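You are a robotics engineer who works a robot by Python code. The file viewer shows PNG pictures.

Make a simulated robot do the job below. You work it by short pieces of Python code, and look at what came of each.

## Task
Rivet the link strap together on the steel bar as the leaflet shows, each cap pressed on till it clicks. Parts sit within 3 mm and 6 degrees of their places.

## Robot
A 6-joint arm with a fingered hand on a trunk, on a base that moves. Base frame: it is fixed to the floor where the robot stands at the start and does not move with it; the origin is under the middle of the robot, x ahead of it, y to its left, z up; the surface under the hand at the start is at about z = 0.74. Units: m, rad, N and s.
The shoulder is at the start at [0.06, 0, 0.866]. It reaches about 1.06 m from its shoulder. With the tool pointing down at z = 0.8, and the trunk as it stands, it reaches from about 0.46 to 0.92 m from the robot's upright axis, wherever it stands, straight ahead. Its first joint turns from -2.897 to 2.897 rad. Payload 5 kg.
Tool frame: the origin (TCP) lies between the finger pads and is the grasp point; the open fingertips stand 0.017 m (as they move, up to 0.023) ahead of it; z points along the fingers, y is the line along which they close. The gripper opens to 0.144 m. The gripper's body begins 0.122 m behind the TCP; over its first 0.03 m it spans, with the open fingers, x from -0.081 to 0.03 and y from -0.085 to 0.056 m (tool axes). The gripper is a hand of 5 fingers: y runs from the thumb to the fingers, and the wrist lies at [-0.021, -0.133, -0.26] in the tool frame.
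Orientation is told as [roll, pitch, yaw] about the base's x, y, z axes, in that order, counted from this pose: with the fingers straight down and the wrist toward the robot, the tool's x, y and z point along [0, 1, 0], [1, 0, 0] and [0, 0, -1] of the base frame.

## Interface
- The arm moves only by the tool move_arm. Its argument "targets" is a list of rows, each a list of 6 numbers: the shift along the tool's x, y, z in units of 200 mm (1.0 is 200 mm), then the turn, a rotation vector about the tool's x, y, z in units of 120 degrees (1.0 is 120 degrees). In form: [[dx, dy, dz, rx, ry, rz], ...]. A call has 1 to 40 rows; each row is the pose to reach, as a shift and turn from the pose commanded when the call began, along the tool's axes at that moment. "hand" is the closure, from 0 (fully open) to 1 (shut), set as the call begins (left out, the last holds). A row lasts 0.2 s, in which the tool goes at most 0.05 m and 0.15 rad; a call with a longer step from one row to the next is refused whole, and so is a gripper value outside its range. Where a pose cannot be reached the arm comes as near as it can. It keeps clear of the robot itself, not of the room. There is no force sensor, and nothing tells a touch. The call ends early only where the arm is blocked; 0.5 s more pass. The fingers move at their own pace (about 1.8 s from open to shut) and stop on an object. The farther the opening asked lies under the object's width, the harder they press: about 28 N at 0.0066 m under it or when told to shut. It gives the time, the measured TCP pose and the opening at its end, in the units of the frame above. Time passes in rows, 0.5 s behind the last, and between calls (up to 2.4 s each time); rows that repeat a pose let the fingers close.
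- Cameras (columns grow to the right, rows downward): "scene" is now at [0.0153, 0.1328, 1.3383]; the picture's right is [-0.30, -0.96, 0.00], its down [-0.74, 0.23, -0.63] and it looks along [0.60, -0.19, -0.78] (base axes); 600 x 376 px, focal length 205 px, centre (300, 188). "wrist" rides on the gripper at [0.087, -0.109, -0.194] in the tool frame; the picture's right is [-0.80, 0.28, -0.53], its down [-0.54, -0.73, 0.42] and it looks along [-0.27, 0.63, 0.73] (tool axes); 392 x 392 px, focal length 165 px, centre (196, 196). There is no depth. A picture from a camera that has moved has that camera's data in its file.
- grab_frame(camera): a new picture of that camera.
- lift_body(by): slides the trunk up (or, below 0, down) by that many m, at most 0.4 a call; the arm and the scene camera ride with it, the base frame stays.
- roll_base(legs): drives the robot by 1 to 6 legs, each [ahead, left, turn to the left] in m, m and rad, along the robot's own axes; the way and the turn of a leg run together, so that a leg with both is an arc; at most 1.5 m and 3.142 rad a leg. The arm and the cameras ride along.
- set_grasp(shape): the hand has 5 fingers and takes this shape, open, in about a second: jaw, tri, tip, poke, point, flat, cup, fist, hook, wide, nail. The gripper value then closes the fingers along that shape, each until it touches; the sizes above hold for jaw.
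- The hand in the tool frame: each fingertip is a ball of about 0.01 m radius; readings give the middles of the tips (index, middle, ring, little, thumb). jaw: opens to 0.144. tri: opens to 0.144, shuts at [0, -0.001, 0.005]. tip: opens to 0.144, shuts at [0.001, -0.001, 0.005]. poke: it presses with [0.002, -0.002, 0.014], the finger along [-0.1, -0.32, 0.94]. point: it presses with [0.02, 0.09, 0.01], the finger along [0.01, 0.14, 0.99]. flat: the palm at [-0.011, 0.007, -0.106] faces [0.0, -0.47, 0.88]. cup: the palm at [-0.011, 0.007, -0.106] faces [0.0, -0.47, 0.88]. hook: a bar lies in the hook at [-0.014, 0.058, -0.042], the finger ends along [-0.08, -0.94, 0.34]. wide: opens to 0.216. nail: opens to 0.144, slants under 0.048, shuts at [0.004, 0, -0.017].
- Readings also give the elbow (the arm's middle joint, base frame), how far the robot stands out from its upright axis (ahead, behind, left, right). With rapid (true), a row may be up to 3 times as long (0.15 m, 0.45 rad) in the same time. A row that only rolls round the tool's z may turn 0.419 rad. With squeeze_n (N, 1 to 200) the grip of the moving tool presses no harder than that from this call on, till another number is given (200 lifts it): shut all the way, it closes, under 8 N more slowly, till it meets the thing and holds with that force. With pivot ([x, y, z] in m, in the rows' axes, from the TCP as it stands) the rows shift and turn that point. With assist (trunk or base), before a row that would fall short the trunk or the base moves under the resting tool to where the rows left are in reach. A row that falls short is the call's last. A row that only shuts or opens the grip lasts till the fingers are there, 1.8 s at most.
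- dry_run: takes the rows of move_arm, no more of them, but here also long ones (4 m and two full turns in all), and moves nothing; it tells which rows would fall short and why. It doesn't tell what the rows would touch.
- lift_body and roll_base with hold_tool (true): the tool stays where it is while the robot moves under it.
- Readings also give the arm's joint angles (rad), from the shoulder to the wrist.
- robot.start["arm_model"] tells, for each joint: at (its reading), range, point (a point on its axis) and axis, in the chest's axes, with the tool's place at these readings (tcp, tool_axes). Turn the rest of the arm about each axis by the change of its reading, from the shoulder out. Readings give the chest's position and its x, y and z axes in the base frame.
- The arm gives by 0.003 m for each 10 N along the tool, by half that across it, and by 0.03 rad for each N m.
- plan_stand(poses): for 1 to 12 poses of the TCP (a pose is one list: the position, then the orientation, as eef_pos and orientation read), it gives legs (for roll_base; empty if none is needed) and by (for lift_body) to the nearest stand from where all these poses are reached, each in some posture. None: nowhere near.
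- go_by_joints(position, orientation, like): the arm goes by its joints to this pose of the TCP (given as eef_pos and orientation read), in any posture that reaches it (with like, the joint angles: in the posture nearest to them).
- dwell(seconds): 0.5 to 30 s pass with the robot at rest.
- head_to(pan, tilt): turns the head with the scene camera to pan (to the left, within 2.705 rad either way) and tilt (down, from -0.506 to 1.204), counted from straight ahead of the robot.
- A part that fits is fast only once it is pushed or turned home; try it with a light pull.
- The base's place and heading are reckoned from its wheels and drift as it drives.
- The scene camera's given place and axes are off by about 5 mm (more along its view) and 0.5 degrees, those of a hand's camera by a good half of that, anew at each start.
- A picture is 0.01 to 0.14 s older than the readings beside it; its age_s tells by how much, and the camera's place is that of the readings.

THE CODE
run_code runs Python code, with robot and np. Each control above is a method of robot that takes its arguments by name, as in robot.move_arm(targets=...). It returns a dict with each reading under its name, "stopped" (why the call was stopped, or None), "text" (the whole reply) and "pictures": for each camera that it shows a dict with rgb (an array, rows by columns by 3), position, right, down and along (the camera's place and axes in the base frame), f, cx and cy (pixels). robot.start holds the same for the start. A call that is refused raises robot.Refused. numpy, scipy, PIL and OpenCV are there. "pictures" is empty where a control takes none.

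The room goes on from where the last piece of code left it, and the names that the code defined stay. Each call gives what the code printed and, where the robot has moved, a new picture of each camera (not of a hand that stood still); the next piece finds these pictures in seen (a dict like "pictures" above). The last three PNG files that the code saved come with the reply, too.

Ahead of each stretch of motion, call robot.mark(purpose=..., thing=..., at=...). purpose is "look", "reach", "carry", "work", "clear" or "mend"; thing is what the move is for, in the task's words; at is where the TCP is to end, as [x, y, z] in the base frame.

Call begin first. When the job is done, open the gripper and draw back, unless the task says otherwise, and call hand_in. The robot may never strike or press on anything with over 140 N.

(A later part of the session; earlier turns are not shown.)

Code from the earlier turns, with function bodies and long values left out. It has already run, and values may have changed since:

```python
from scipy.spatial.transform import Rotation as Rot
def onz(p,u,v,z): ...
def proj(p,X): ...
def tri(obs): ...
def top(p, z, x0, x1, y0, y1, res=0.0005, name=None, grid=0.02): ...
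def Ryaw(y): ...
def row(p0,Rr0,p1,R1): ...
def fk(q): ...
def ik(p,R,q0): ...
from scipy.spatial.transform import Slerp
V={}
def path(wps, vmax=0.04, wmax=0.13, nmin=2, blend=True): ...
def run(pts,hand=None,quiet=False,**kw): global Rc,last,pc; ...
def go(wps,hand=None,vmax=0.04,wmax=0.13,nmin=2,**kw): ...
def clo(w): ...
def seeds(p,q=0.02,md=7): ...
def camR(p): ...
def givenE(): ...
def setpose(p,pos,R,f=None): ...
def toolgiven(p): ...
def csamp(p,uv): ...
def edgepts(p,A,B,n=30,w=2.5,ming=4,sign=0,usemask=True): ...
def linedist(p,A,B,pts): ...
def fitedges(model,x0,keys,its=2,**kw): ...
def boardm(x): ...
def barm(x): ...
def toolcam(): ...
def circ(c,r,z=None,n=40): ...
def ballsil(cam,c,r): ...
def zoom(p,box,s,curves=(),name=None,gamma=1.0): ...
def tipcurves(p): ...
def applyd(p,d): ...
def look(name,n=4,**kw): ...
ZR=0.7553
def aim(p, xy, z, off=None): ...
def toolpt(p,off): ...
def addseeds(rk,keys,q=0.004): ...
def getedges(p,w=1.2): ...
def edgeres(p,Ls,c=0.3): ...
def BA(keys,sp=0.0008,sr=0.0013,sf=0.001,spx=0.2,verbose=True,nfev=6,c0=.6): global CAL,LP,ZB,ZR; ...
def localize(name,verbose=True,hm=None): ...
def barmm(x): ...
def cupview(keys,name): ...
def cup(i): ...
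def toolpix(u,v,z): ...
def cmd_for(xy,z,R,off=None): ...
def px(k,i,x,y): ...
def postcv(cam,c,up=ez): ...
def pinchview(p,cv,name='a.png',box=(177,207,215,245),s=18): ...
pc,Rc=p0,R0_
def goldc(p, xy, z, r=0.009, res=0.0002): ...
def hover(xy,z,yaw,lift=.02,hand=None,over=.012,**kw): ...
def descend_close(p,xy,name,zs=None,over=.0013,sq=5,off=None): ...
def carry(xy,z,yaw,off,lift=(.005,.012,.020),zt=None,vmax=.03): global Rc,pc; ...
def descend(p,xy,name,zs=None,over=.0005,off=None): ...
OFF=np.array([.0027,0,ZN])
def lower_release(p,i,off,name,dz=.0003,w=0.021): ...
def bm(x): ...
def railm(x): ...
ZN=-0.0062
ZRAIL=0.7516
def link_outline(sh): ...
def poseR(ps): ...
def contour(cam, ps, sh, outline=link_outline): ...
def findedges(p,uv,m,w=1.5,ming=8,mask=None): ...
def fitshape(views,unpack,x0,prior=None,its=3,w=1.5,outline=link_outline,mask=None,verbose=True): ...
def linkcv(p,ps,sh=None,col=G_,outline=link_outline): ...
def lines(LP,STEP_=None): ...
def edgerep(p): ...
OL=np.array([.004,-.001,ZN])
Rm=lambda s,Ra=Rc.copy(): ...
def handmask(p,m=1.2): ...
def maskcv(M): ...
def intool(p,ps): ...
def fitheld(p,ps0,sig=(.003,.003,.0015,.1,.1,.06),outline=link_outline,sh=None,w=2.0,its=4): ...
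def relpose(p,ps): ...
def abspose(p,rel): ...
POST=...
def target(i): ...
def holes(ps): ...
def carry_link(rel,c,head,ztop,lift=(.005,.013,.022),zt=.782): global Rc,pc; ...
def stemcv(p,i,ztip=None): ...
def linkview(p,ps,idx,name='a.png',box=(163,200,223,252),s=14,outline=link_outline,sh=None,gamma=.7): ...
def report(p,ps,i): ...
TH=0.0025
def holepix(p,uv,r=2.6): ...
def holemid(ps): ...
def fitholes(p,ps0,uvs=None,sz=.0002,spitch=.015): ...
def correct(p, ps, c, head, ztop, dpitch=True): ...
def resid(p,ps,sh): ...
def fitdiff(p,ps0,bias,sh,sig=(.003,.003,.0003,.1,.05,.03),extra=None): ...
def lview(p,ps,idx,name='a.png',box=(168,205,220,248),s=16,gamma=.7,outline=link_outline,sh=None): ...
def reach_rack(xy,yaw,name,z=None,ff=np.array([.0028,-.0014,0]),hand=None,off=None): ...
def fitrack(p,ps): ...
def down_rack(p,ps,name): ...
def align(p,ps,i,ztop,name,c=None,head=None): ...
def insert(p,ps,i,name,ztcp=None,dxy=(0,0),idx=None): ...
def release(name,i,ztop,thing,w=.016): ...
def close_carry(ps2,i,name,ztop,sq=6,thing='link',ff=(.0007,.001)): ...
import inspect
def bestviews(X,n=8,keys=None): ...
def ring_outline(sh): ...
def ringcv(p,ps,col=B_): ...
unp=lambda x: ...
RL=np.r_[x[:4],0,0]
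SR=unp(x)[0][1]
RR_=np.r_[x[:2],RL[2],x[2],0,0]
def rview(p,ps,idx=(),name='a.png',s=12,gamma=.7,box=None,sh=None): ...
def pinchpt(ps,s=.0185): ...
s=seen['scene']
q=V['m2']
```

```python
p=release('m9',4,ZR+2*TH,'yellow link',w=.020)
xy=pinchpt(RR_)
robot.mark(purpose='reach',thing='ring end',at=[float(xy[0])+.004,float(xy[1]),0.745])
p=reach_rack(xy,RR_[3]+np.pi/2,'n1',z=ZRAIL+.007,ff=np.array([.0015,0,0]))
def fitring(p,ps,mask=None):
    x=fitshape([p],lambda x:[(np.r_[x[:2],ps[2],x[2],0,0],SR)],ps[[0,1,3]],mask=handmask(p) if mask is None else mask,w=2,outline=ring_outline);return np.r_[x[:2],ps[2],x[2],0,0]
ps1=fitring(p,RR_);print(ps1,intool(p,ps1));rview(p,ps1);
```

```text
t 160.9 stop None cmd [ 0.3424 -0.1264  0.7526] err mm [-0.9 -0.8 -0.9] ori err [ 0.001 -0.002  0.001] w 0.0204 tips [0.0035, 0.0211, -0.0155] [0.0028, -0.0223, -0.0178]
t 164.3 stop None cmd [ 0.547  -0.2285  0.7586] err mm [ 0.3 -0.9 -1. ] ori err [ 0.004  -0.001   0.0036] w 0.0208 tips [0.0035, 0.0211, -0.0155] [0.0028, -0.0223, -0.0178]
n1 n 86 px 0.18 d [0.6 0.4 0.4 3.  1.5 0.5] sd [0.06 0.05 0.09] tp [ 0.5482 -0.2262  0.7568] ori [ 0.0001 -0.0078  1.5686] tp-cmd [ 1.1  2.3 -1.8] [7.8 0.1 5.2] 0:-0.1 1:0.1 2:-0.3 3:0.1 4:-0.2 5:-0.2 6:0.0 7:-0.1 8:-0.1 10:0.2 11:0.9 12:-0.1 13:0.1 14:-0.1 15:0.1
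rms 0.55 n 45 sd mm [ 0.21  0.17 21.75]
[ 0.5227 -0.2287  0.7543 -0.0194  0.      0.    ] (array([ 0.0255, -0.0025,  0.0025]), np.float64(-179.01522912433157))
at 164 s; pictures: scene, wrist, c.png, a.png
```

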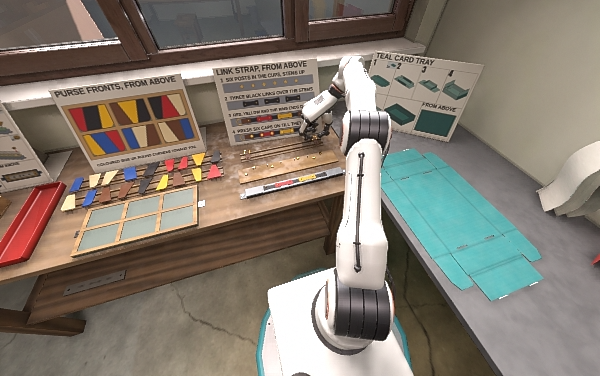

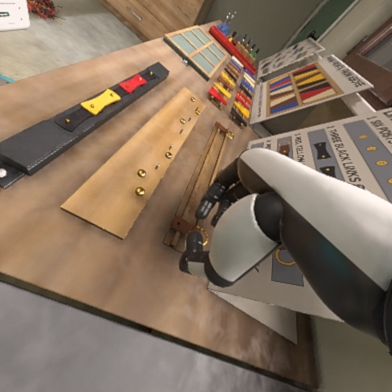

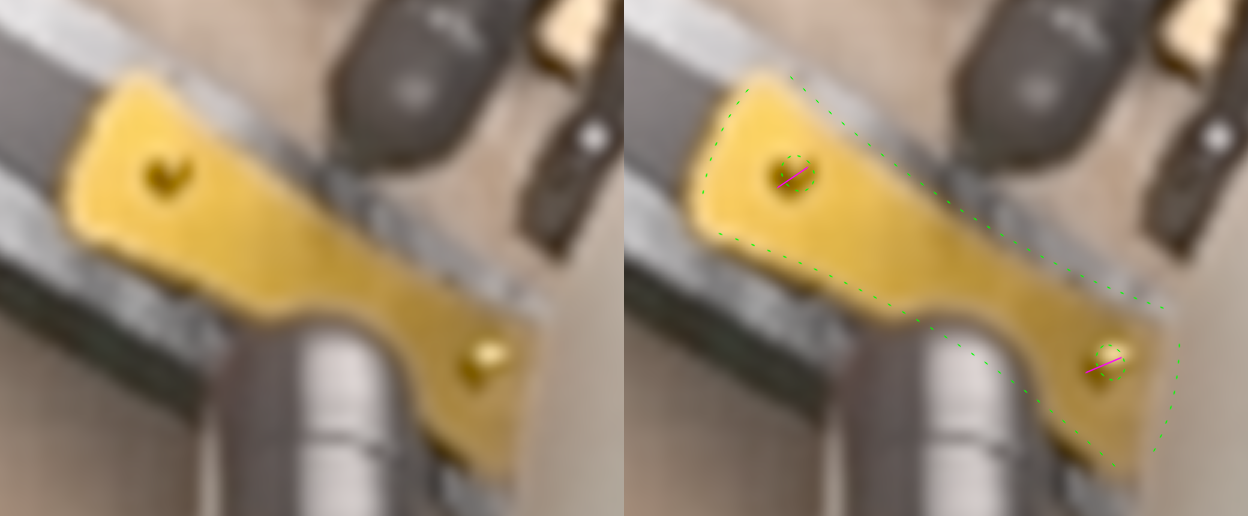

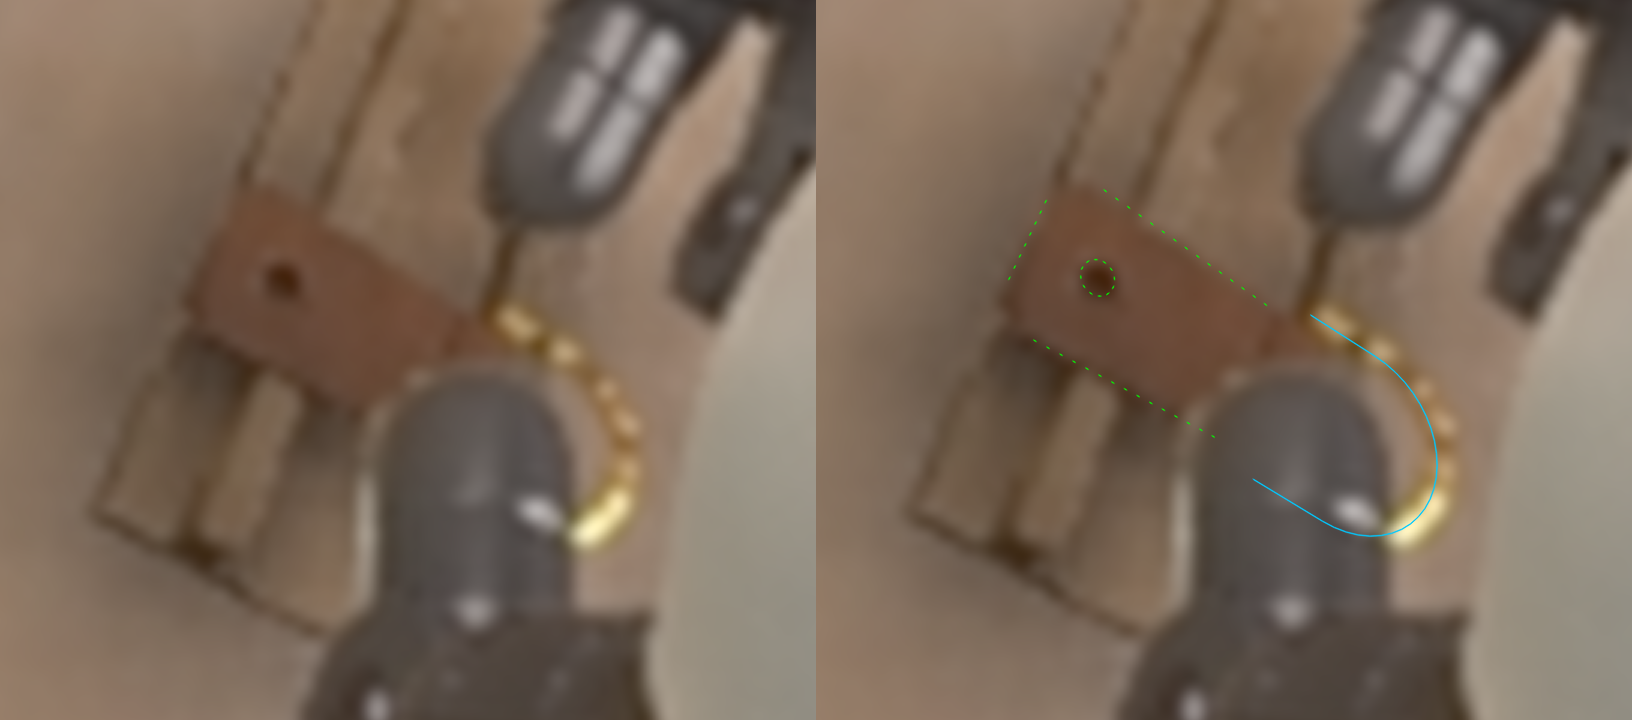

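```python
def down_ring(p,ps,name,s=.018,dz=-.0012):
    t=aim(p,pinchpt(ps,s),ZRAIL+ZN+dz,OL)
    go([(np.r_[t[:2],t[2]+.007],Rc),(t,Rc)],vmax=.005)
    q=look(name);ps2=fitring(q,ps);print(ps2,intool(q,ps2));rview(q,ps2);return q,ps2
p,ps2=down_ring(p,ps1,'n2')
```

```text
t 166.0 stop None cmd [ 0.5436 -0.2303  0.746 ] err mm [0.1 1.  0.2] ori err [ 0.002  -0.001   0.0026] w 0.0208 tips [0.0035, 0.0211, -0.0155] [0.0028, -0.0223, -0.0178]
n2 n 99 px 0.18 d [ 0.1  0.2 -1.   1.8  3.1  0.8] sd [0.06 0.05 0.08] tp [ 0.5451 -0.228   0.7445] ori [-0.0011 -0.006   1.5669] tp-cmd [ 1.5  2.3 -1.5] [ 6.  -1.1  3.4] 0:-0.2 1:0.0 2:-0.3 3:0.2 4:-0.2 5:0.1 6:0.0 7:-0.1 8:-0.2 10:0.1 11:0.1 12:-0.1 13:0.1 14:-0.1 15:0.1
rms 0.7 n 43 sd mm [ 0.19  0.17 17.56]
[ 0.5226 -0.2288  0.7543  0.0166  0.      0.    ] (array([ 0.0225, -0.0008, -0.0098]), np.float64(178.82102082330147))
at 166 s; pictures: scene, wrist, a.png
```

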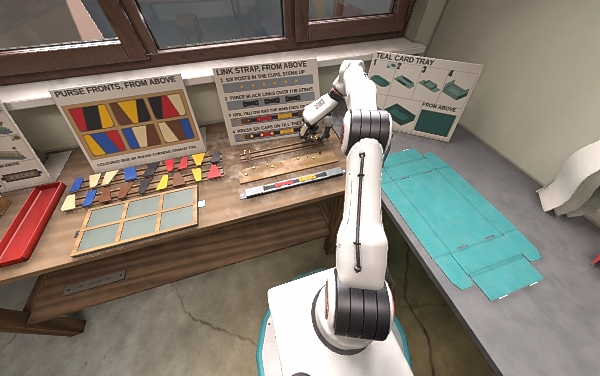

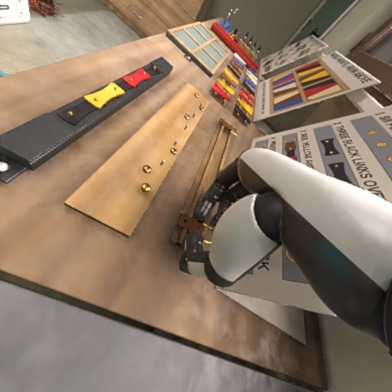

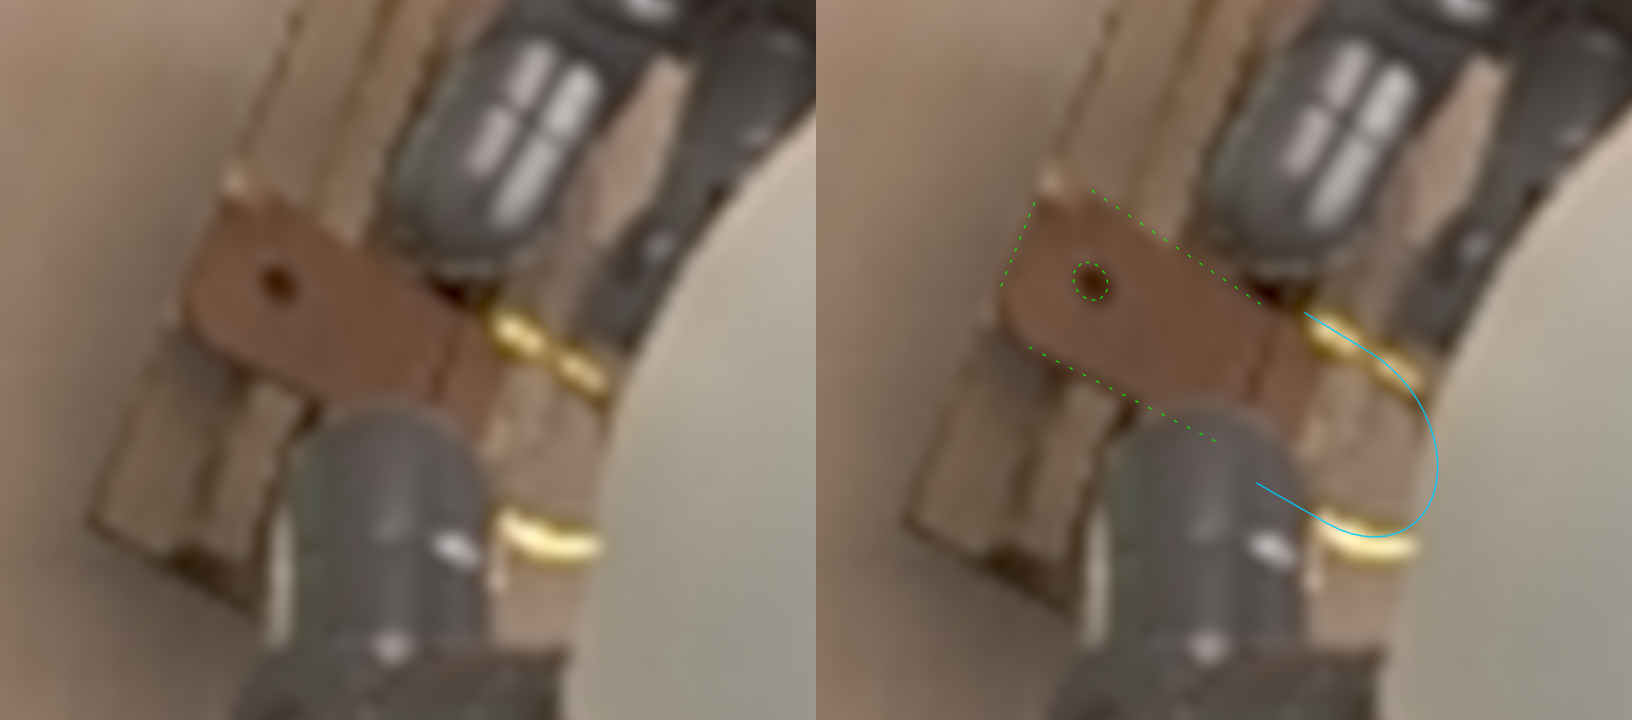

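```python
def rreport(p,ps,i): print('ring end',ps,'in tool',intool(p,ps),'hole-stem mm',np.round((ps[:3]-np.r_[POST[i],ZR])*1e3,2))
def fitringheld(p,ps,sig=(.003,.003,.0003,.04,.03,.02)): return fitheld(p,ps,sig=sig,outline=ring_outline,sh=SR)
def close_carry_ring(ps2,i,head,name,ztop,ff=(.0005,.0005)):
    r=run([(pc,Rc)]*3,hand=1,squeeze_n=6)
    p=look(name+'3',verbose=False);ps3=fitringheld(p,ps2);print(ps3,intool(p,ps3));rview(p,ps3,s=10)
    assert r['width']>.008
    rel=relpose(p,ps3);c=POST[i]
    robot.mark(purpose='carry',thing='ring end',at=[float(c[0])+.001,float(c[1]+np.sin(head)*.018-.004),0.752])
    carry_link(rel,c+ff,head,ztop)
    p=look(name+'4',n=8);ps0=abspose(p,rel);ps4=fitringheld(p,ps0);rreport(p,ps0,i);rreport(p,ps4,i)
    rview(p,ps4,(i,),'b.png');return p,ps4
ps2[3]=-.007
p,ps4=close_carry_ring(ps2,6,-np.pi/2,'n',ZR+.0155)
```

```text
t 167.7 stop None cmd [ 0.5436 -0.2303  0.746 ] err mm [0.  1.  0.6] ori err [ 0.002  -0.001   0.0026] w 0.012 tips [0.0039, 0.0161, -0.0156] [0.0029, -0.0189, -0.0183]
rms 0.58 n 43 sd mm [ 0.21  0.23  0.3  26.02 21.45 19.33]
[ 0.5224 -0.2299  0.7543 -0.0195  0.0014 -0.0023] (array([ 0.0223, -0.0019, -0.0094]), np.float64(-179.1418608385345))
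t 172.4 stop None cmd [ 0.3438 -0.2131  0.7627] err mm [-0.5 -0.7  1. ] ori err [ 0.0041 -0.0029  0.007 ] w 0.0113 tips [0.0039, 0.0163, -0.015] [0.0022, -0.0174, -0.0174]
n4 n 349 px 0.07 d [ 0.5 -0.7 -0.1  1.8 -0.8  1.7] sd [0.09 0.15 0.14] tp [ 0.3436 -0.2139  0.7627] ori [ 0.0042 -0.0019  0.022 ] tp-cmd [-0.3 -0.8 -0. ] [ 4.2 -1.8  7. ] 0:0.0 1:-0.1 2:-0.0 4:0.2 5:-0.1 12:0.1 13:-0.3 14:0.1
rms 0.72 n 44 sd mm [ 0.22  0.2   0.3  23.18 18.78 18.93]
ring end [ 0.3412 -0.1916  0.7722 -1.5638 -0.003   0.0028] in tool (array([ 0.0223, -0.0019, -0.0094]), np.float64(-179.1418608385345)) hole-stem mm [ 0.06 -0.34 15.54]
ring end [ 0.3412 -0.1917  0.7722 -1.5208 -0.0627  0.0021] in tool (array([ 0.0223, -0.0019, -0.0094]), np.float64(178.39870492260798)) hole-stem mm [ 0.06 -0.36 15.5 ]
at 172 s; pictures: scene, wrist, a.png, b.png
```

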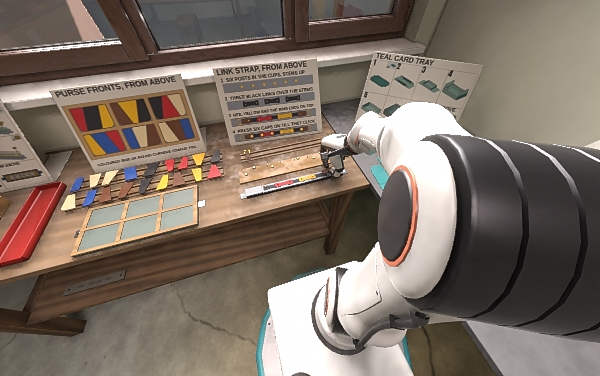

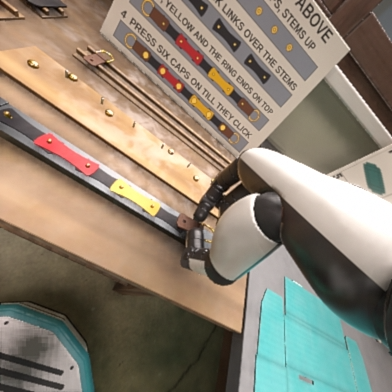

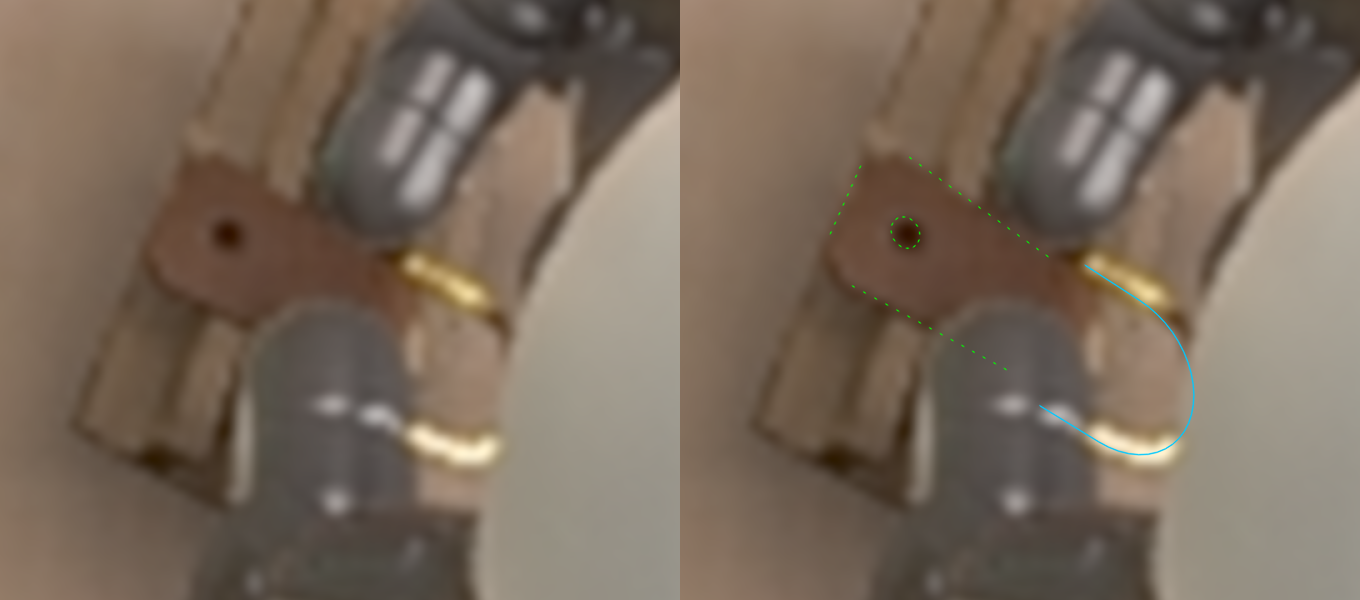

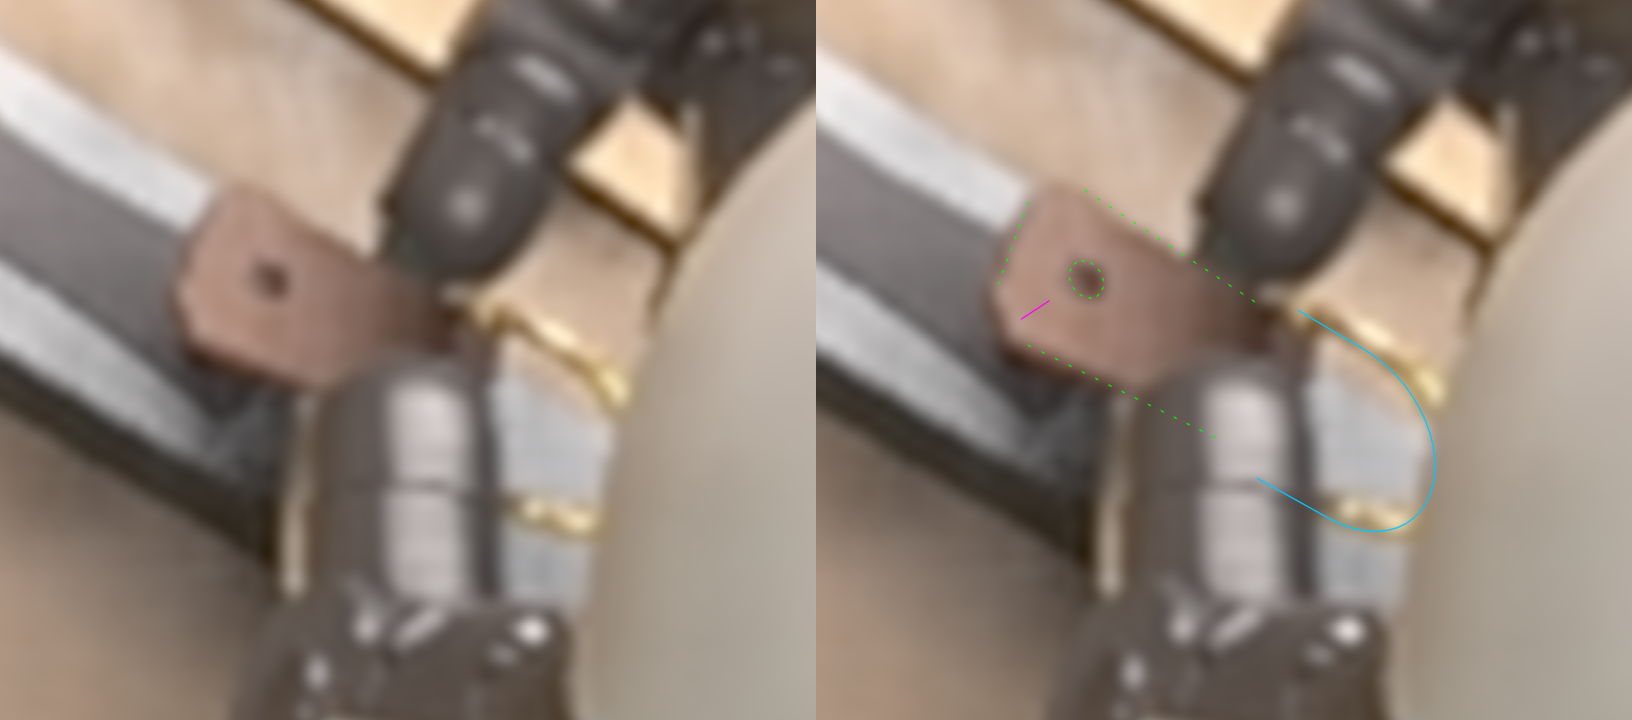

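```python
ps4[3]=-1.518;ps4[4]=-.02
p,ps5=align(p,ps4,6,ZR+.0105,'n5',c=POST[6],head=-np.pi/2)
rreport(p,ps5,6);x=fitringheld(p,ps5);rreport(p,x,6);rview(p,ps5,(6,),'b.png');
```

```text
t 173.1 stop None cmd [ 0.3426 -0.2128  0.7577] err mm [-0.6 -0.8  0.9] ori err [ 0.0001  0.002  -0.0002] w 0.0113 tips [0.0039, 0.0163, -0.015] [0.0022, -0.0174, -0.0174]
n5 n 317 px 0.07 d [ 0.8 -0.4  0.6  1.2  0.5  0.1] sd [0.1  0.15 0.16] tp [ 0.3426 -0.2141  0.7579] ori [-0.0001  0.0021 -0.0372] tp-cmd [ 0.  -1.3  0.2] [-0.   2.1  0.6] 0:0.0 1:-0.1 2:0.1 4:0.2 5:-0.2 12:0.1 13:-0.4 14:0.1
ring end [ 0.3416 -0.1917  0.7673 -1.5772 -0.0242 -0.0021] in tool (array([ 0.0223, -0.0019, -0.0094]), np.float64(178.235707747088)) hole-stem mm [ 0.48 -0.42 10.62]
rms 0.7 n 39 sd mm [ 0.22  0.21  0.3  23.2  17.87 19.22]
ring end [ 0.3417 -0.1916  0.7672 -1.554  -0.0711 -0.0013] in tool (array([ 0.0224, -0.0018, -0.0093]), np.float64(176.9088502036578)) hole-stem mm [ 0.61 -0.31 10.59]
at 173 s; pictures: scene, wrist, b.png
```

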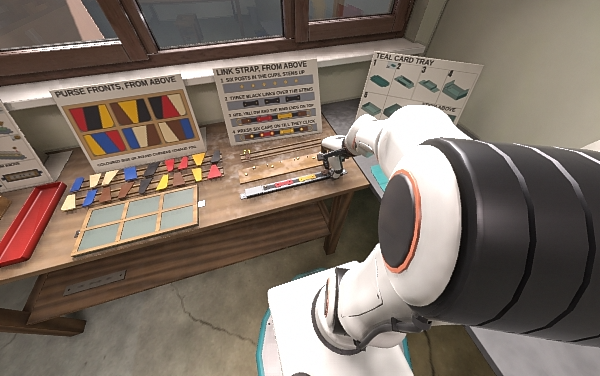

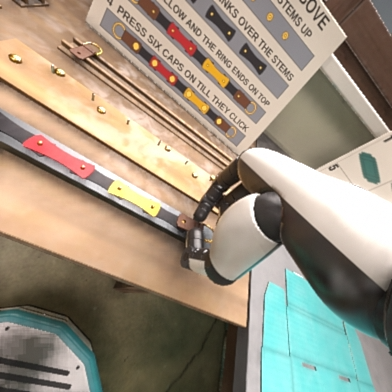

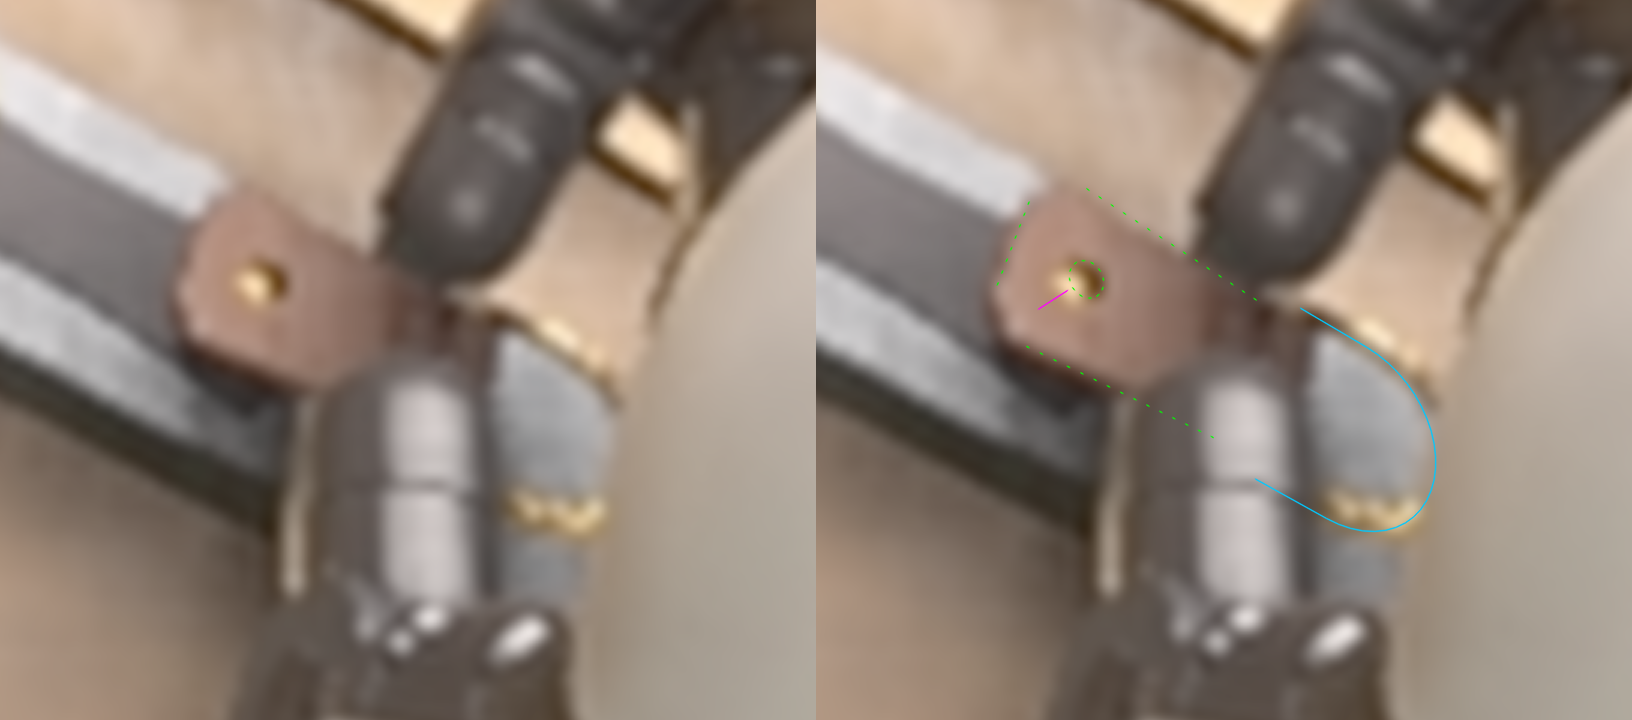

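```python
ps5[3]=-1.552
rel=relpose(p,ps5);t,R=correct(p,ps5,POST[6]+[.0002,0],-np.pi/2,0.7527+.0094)
sl=Slerp([0,1],Rot.from_matrix(np.array([Rc,R])))
run([(np.r_[pc[:2]+(t-pc)[:2]*min(1,s*1.5),pc[2]+(t-pc)[2]*s],sl(min(1,s*1.5)).as_matrix()) for s in(.15,.4,.7,1)])
p=look('n6',n=6);ps6=abspose(p,rel);rreport(p,ps6,6);x=fitringheld(p,ps6);rreport(p,x,6);rview(p,ps6,(6,),'b.png');
```

```text
t 174.4 stop None cmd [ 0.3419 -0.2124  0.7526] err mm [ 0.7 -0.6  1.3] ori err [-0.0018  0.0031  0.0046] w 0.0108 tips [0.0054, 0.0166, -0.0153] [0.0036, -0.0182, -0.0182]
n6 n 289 px 0.07 d [ 0.7  0.  -0.1  1.5  0.2 -0.3] sd [0.13 0.16 0.2 ] tp [ 0.3432 -0.2142  0.7528] ori [-0.0012  0.0027 -0.0518] tp-cmd [ 1.2 -1.8  0.2] [-1.1  2.7  4.8] 0:0.0 1:-0.1 4:0.2 5:-0.2 12:0.1 13:-0.3 14:0.1
ring end [ 0.3424 -0.1918  0.7621 -1.5666 -0.0248 -0.0032] in tool (array([ 0.0223, -0.0019, -0.0094]), np.float64(176.7922145267119)) hole-stem mm [ 1.32 -0.55  5.46]
rms 0.7 n 39 sd mm [ 0.22  0.2   0.3  21.15 18.25 18.93]
ring end [ 0.3424 -0.192   0.7621 -1.5862 -0.095  -0.0046] in tool (array([ 0.0222, -0.002 , -0.0093]), np.float64(177.91293128626054)) hole-stem mm [ 1.27 -0.68  5.4 ]
at 174 s; pictures: scene, wrist, b.png
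```

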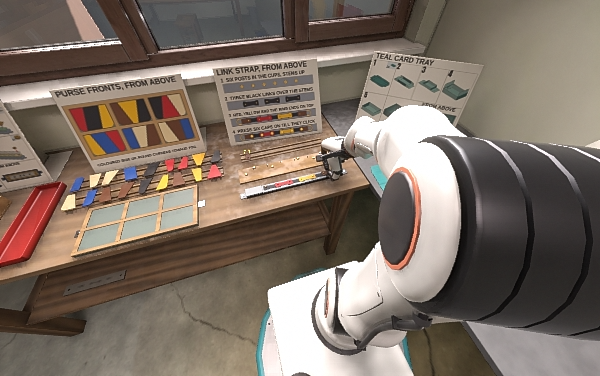

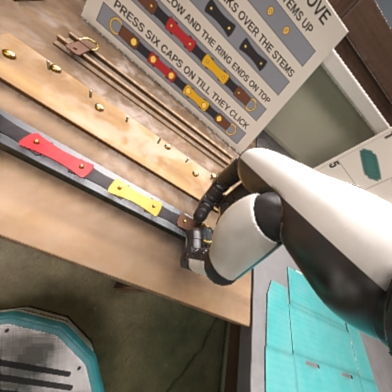

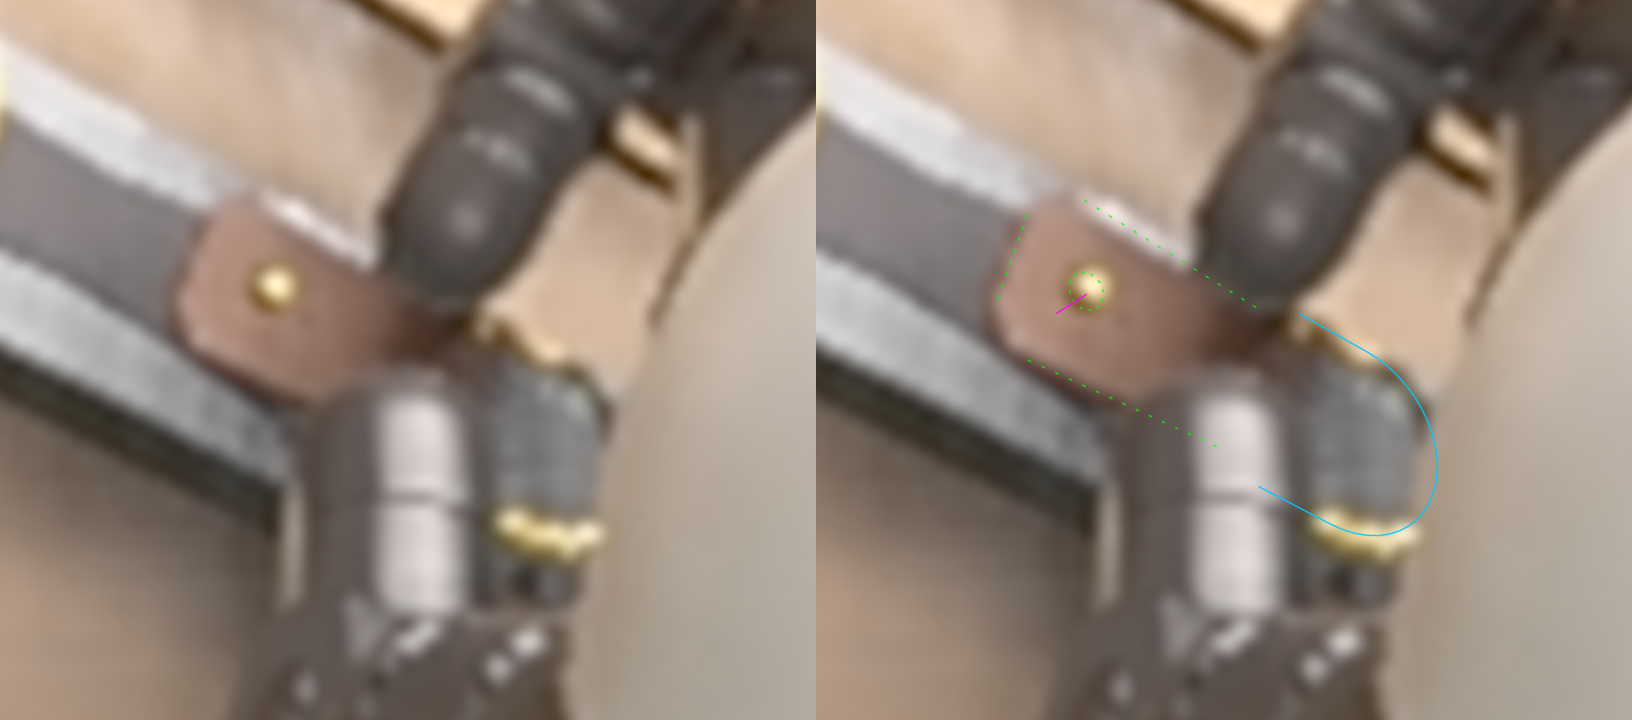

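```python
robot.mark(purpose='clear',thing='ring end',at=[float(v) for v in pc+[0,0,.018]])
run([(pc,Rc)],hand=clo(.020))
p=look('n7',n=8);ps7=fitring(p,np.r_[POST[6],ZR+.0046,-np.pi/2,0,0]);rreport(p,ps7,6);rview(p,ps7,(6,),'b.png');
top(p,ZR+.004,.315,.367,-.27,-.12,.0001,'a.png',.01);
```

```text
t 175.4 stop None cmd [ 0.3419 -0.2124  0.7526] err mm [-0.  -1.4  0.9] ori err [-0.0019  0.0011  0.0046] w 0.0181 tips [0.0045, 0.0194, -0.0166] [0.0046, -0.0215, -0.0187]
n7 n 293 px 0.07 d [ 0.7 -0.7  0.7 -0.2 -2.1 -0.8] sd [0.14 0.16 0.2 ] tp [ 0.3425 -0.2149  0.7524] ori [-0.0013  0.0028 -0.0516] tp-cmd [ 0.6 -2.5 -0.1] [-1.1  2.9  5. ] 0:0.0 1:-0.1 4:0.2 5:-0.1 12:0.1 13:-0.3 14:0.1
rms 0.81 n 39 sd mm [ 0.18  0.17 20.23]
ring end [ 0.3411 -0.1929  0.7613 -1.5542  0.      0.    ] in tool (array([ 0.0219, -0.0025, -0.0088]), np.float64(176.09326655286404)) hole-stem mm [-0.01 -1.59  4.6 ]
at 175 s; pictures: scene, wrist, b.png, a.png
```

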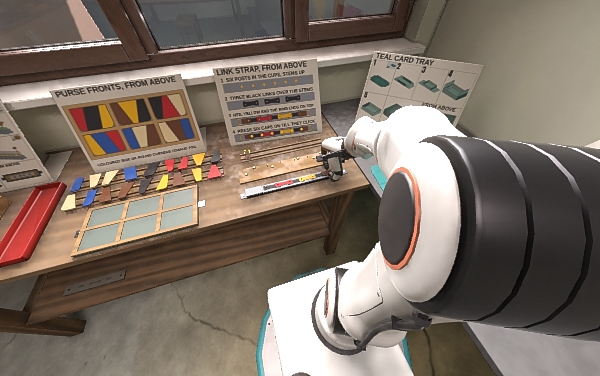

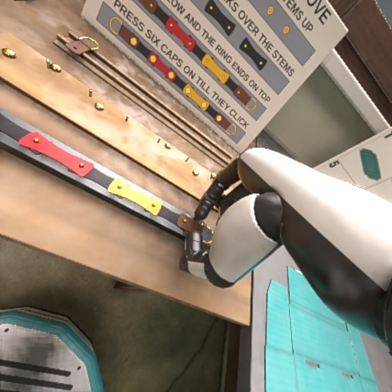

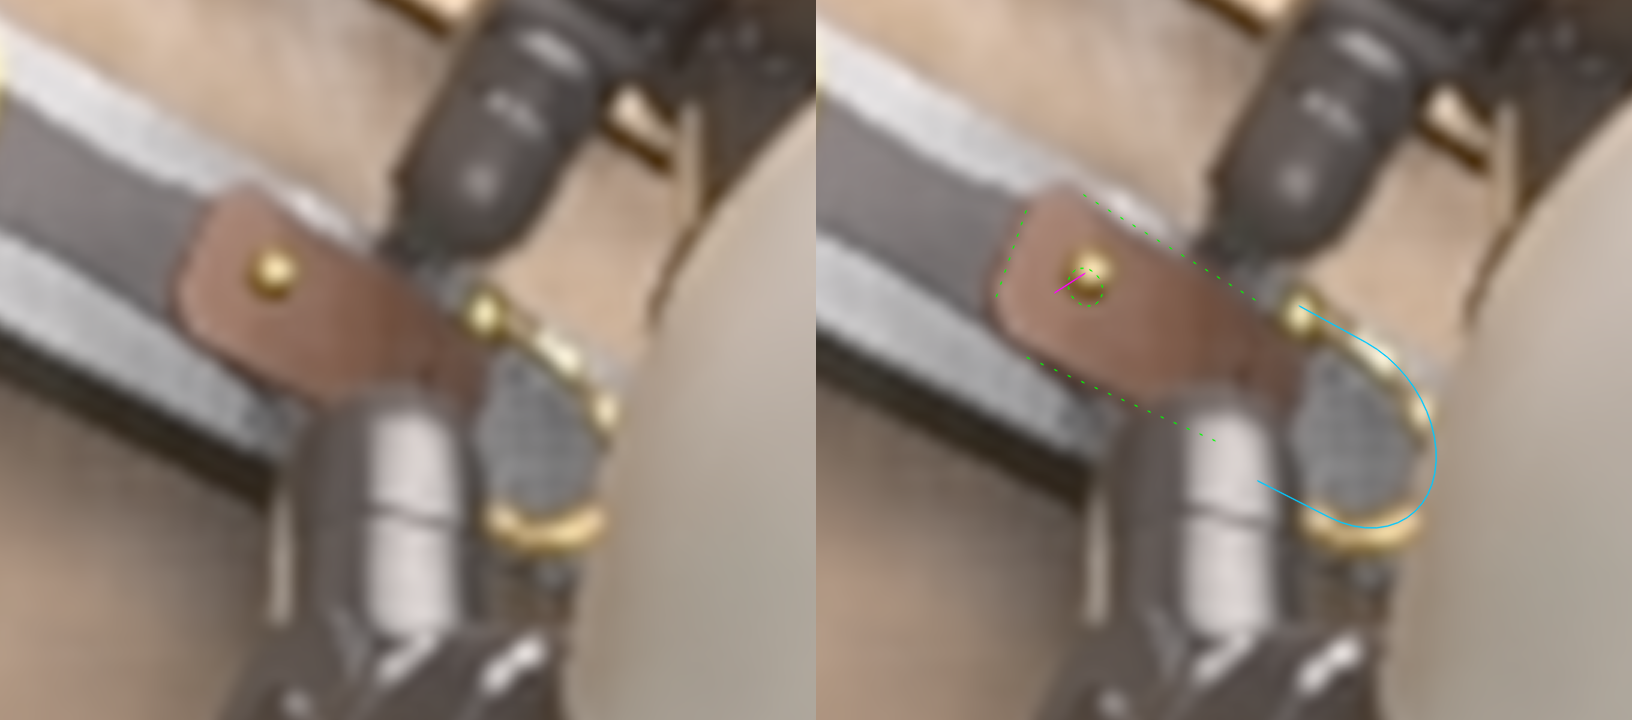

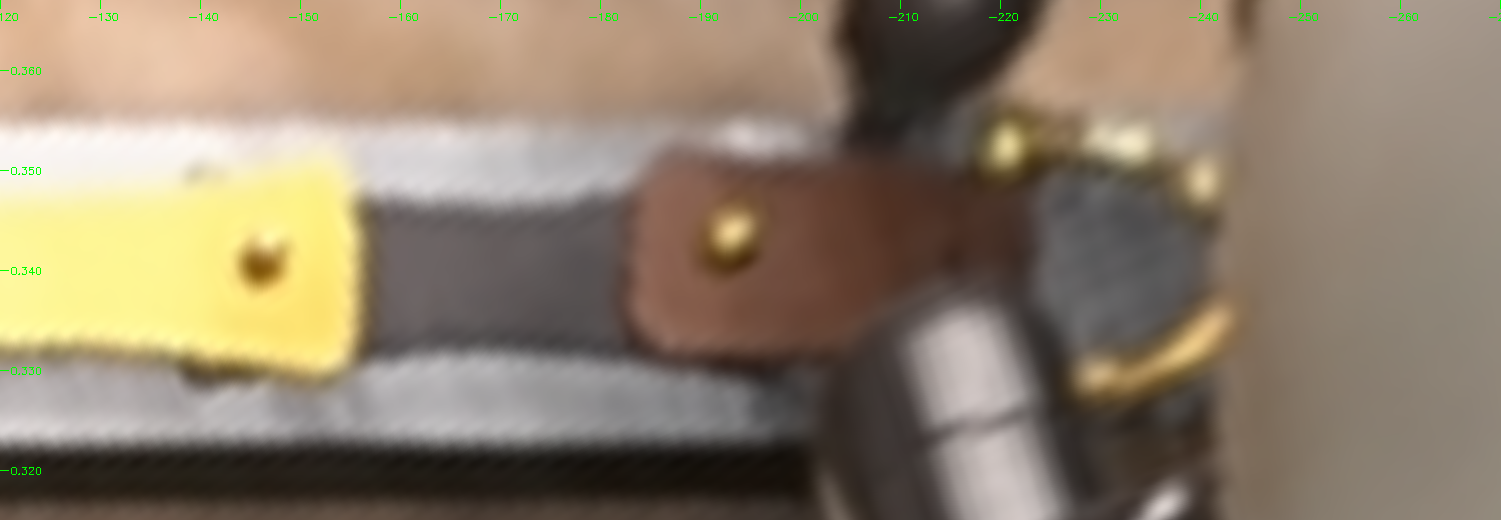

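```python
xy=pinchpt(RL,.0185)
robot.mark(purpose='reach',thing='ring end',at=[float(xy[0])-.004,float(xy[1]),0.745])
p=reach_rack(xy,RL[3]-np.pi/2,'o1',z=ZRAIL+.007,ff=np.array([.002,-.0012,0]))
ps1=fitring(p,RL);print(ps1,intool(p,ps1));rview(p,ps1);
```

```text
t 179.5 stop None cmd [0.5384 0.0696 0.7586] err mm [-1.2 -1.4  0.3] ori err [0.002  0.     0.0028] w 0.0206 tips [0.0028, 0.0209, -0.0143] [0.0032, -0.0219, -0.0176]
o1 n 279 px 0.16 d [-0.7  0.6 -0.2 -3.7  1.4  0.1] sd [0.04 0.06 0.06] tp [0.5349 0.0691 0.7585] ori [-0.0023  0.0022 -1.567 ] tp-cmd [-3.4 -0.5 -0.1] [2.2 2.3 3.9] 0:-0.3 1:0.0 2:0.0 4:-0.2 8:0.2 12:-0.3 13:0.1 14:-0.2 15:0.1
rms 0.59 n 19 sd mm [ 0.33  0.33 28.42]
[0.5221 0.0711 0.7543 0.016  0.     0.    ] (array([-0.0128, -0.002 ,  0.0042]), np.float64(-0.6994282692073286))
at 180 s; pictures: scene, wrist, a.png
```

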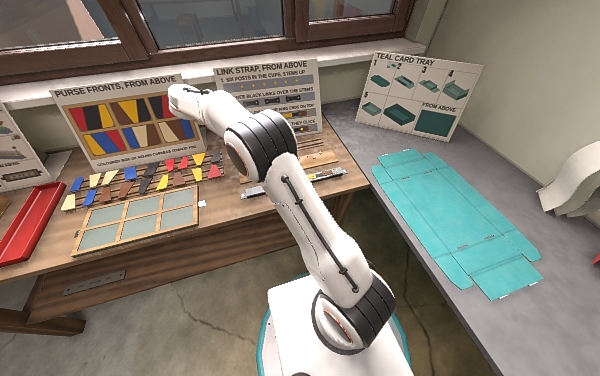

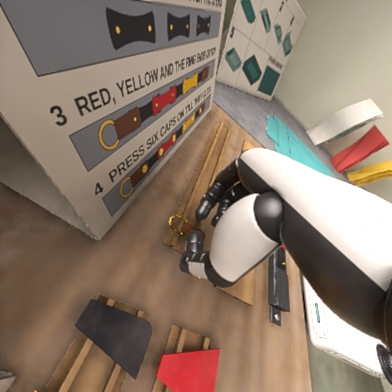

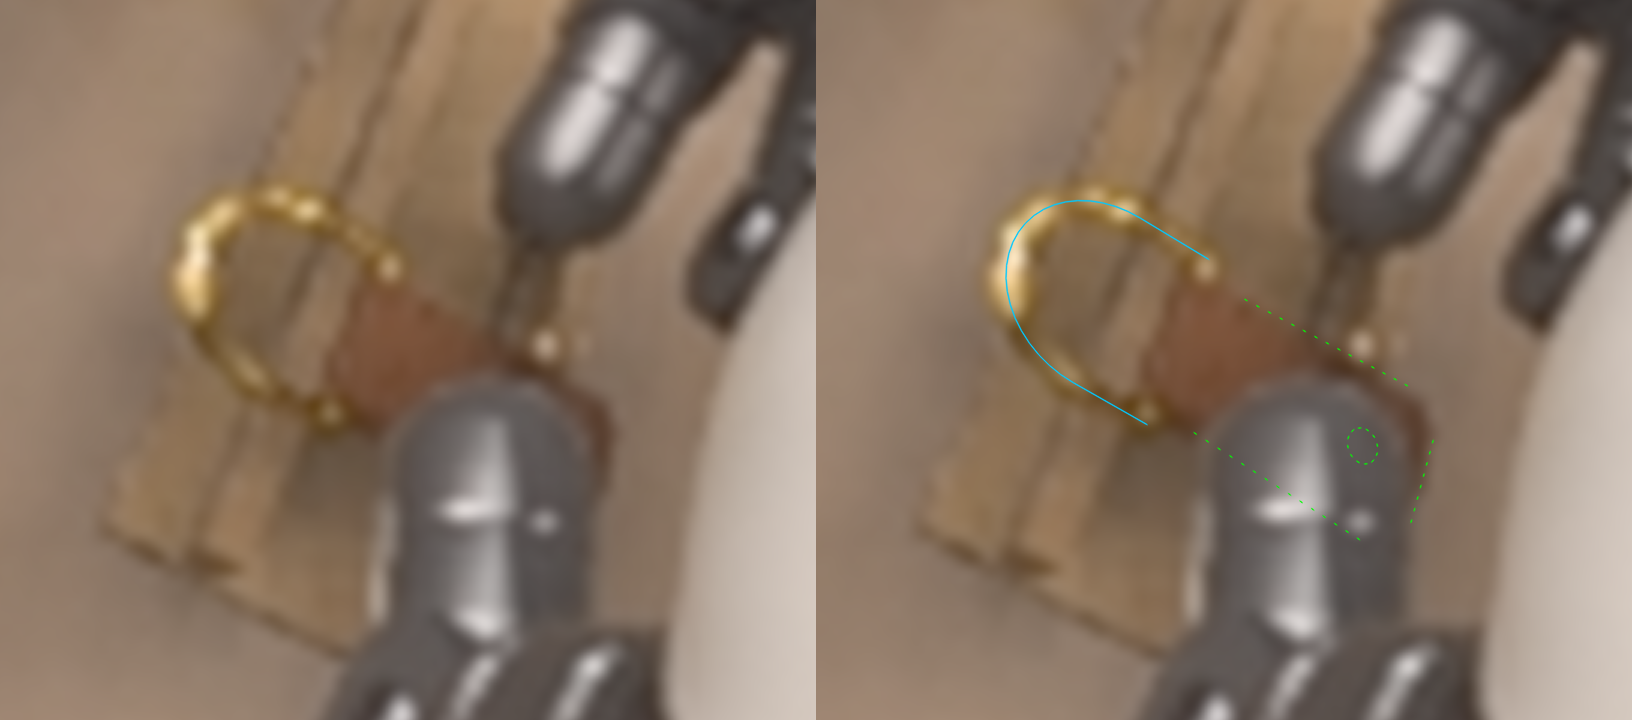

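```python
ps1=RL.copy();ps1[1]=.0715
p,ps2=down_ring(p,ps1,'o2',s=.019,dz=-.0011)
```

```text
t 180.8 stop None cmd [0.5403 0.071  0.7444] err mm [-0.8 -0.8 -0. ] ori err [0.002  0.     0.0028] w 0.0206 tips [0.0028, 0.0209, -0.0143] [0.0032, -0.0219, -0.0176]
o2 n 256 px 0.15 d [-0.4  0.6  0.1 -1.3  2.   0.8] sd [0.03 0.06 0.06] tp [0.5372 0.0709 0.7438] ori [-0.0025  0.0015 -1.5674] tp-cmd [-3.  -0.1 -0.6] [1.5 2.6 3.4] 0:-0.6 1:-0.0 2:-0.0 6:-0.1 8:-0.0 9:0.8 12:0.5 13:-0.0 14:-0.2 15:0.1
rms 0.52 n 21 sd mm [ 0.52  0.33 37.94]
[ 0.52    0.0717  0.7543 -0.0183  0.      0.    ] (array([-0.0173, -0.0009, -0.0105]), np.float64(1.2440500888794908))
at 181 s; pictures: scene, wrist, a.png
```

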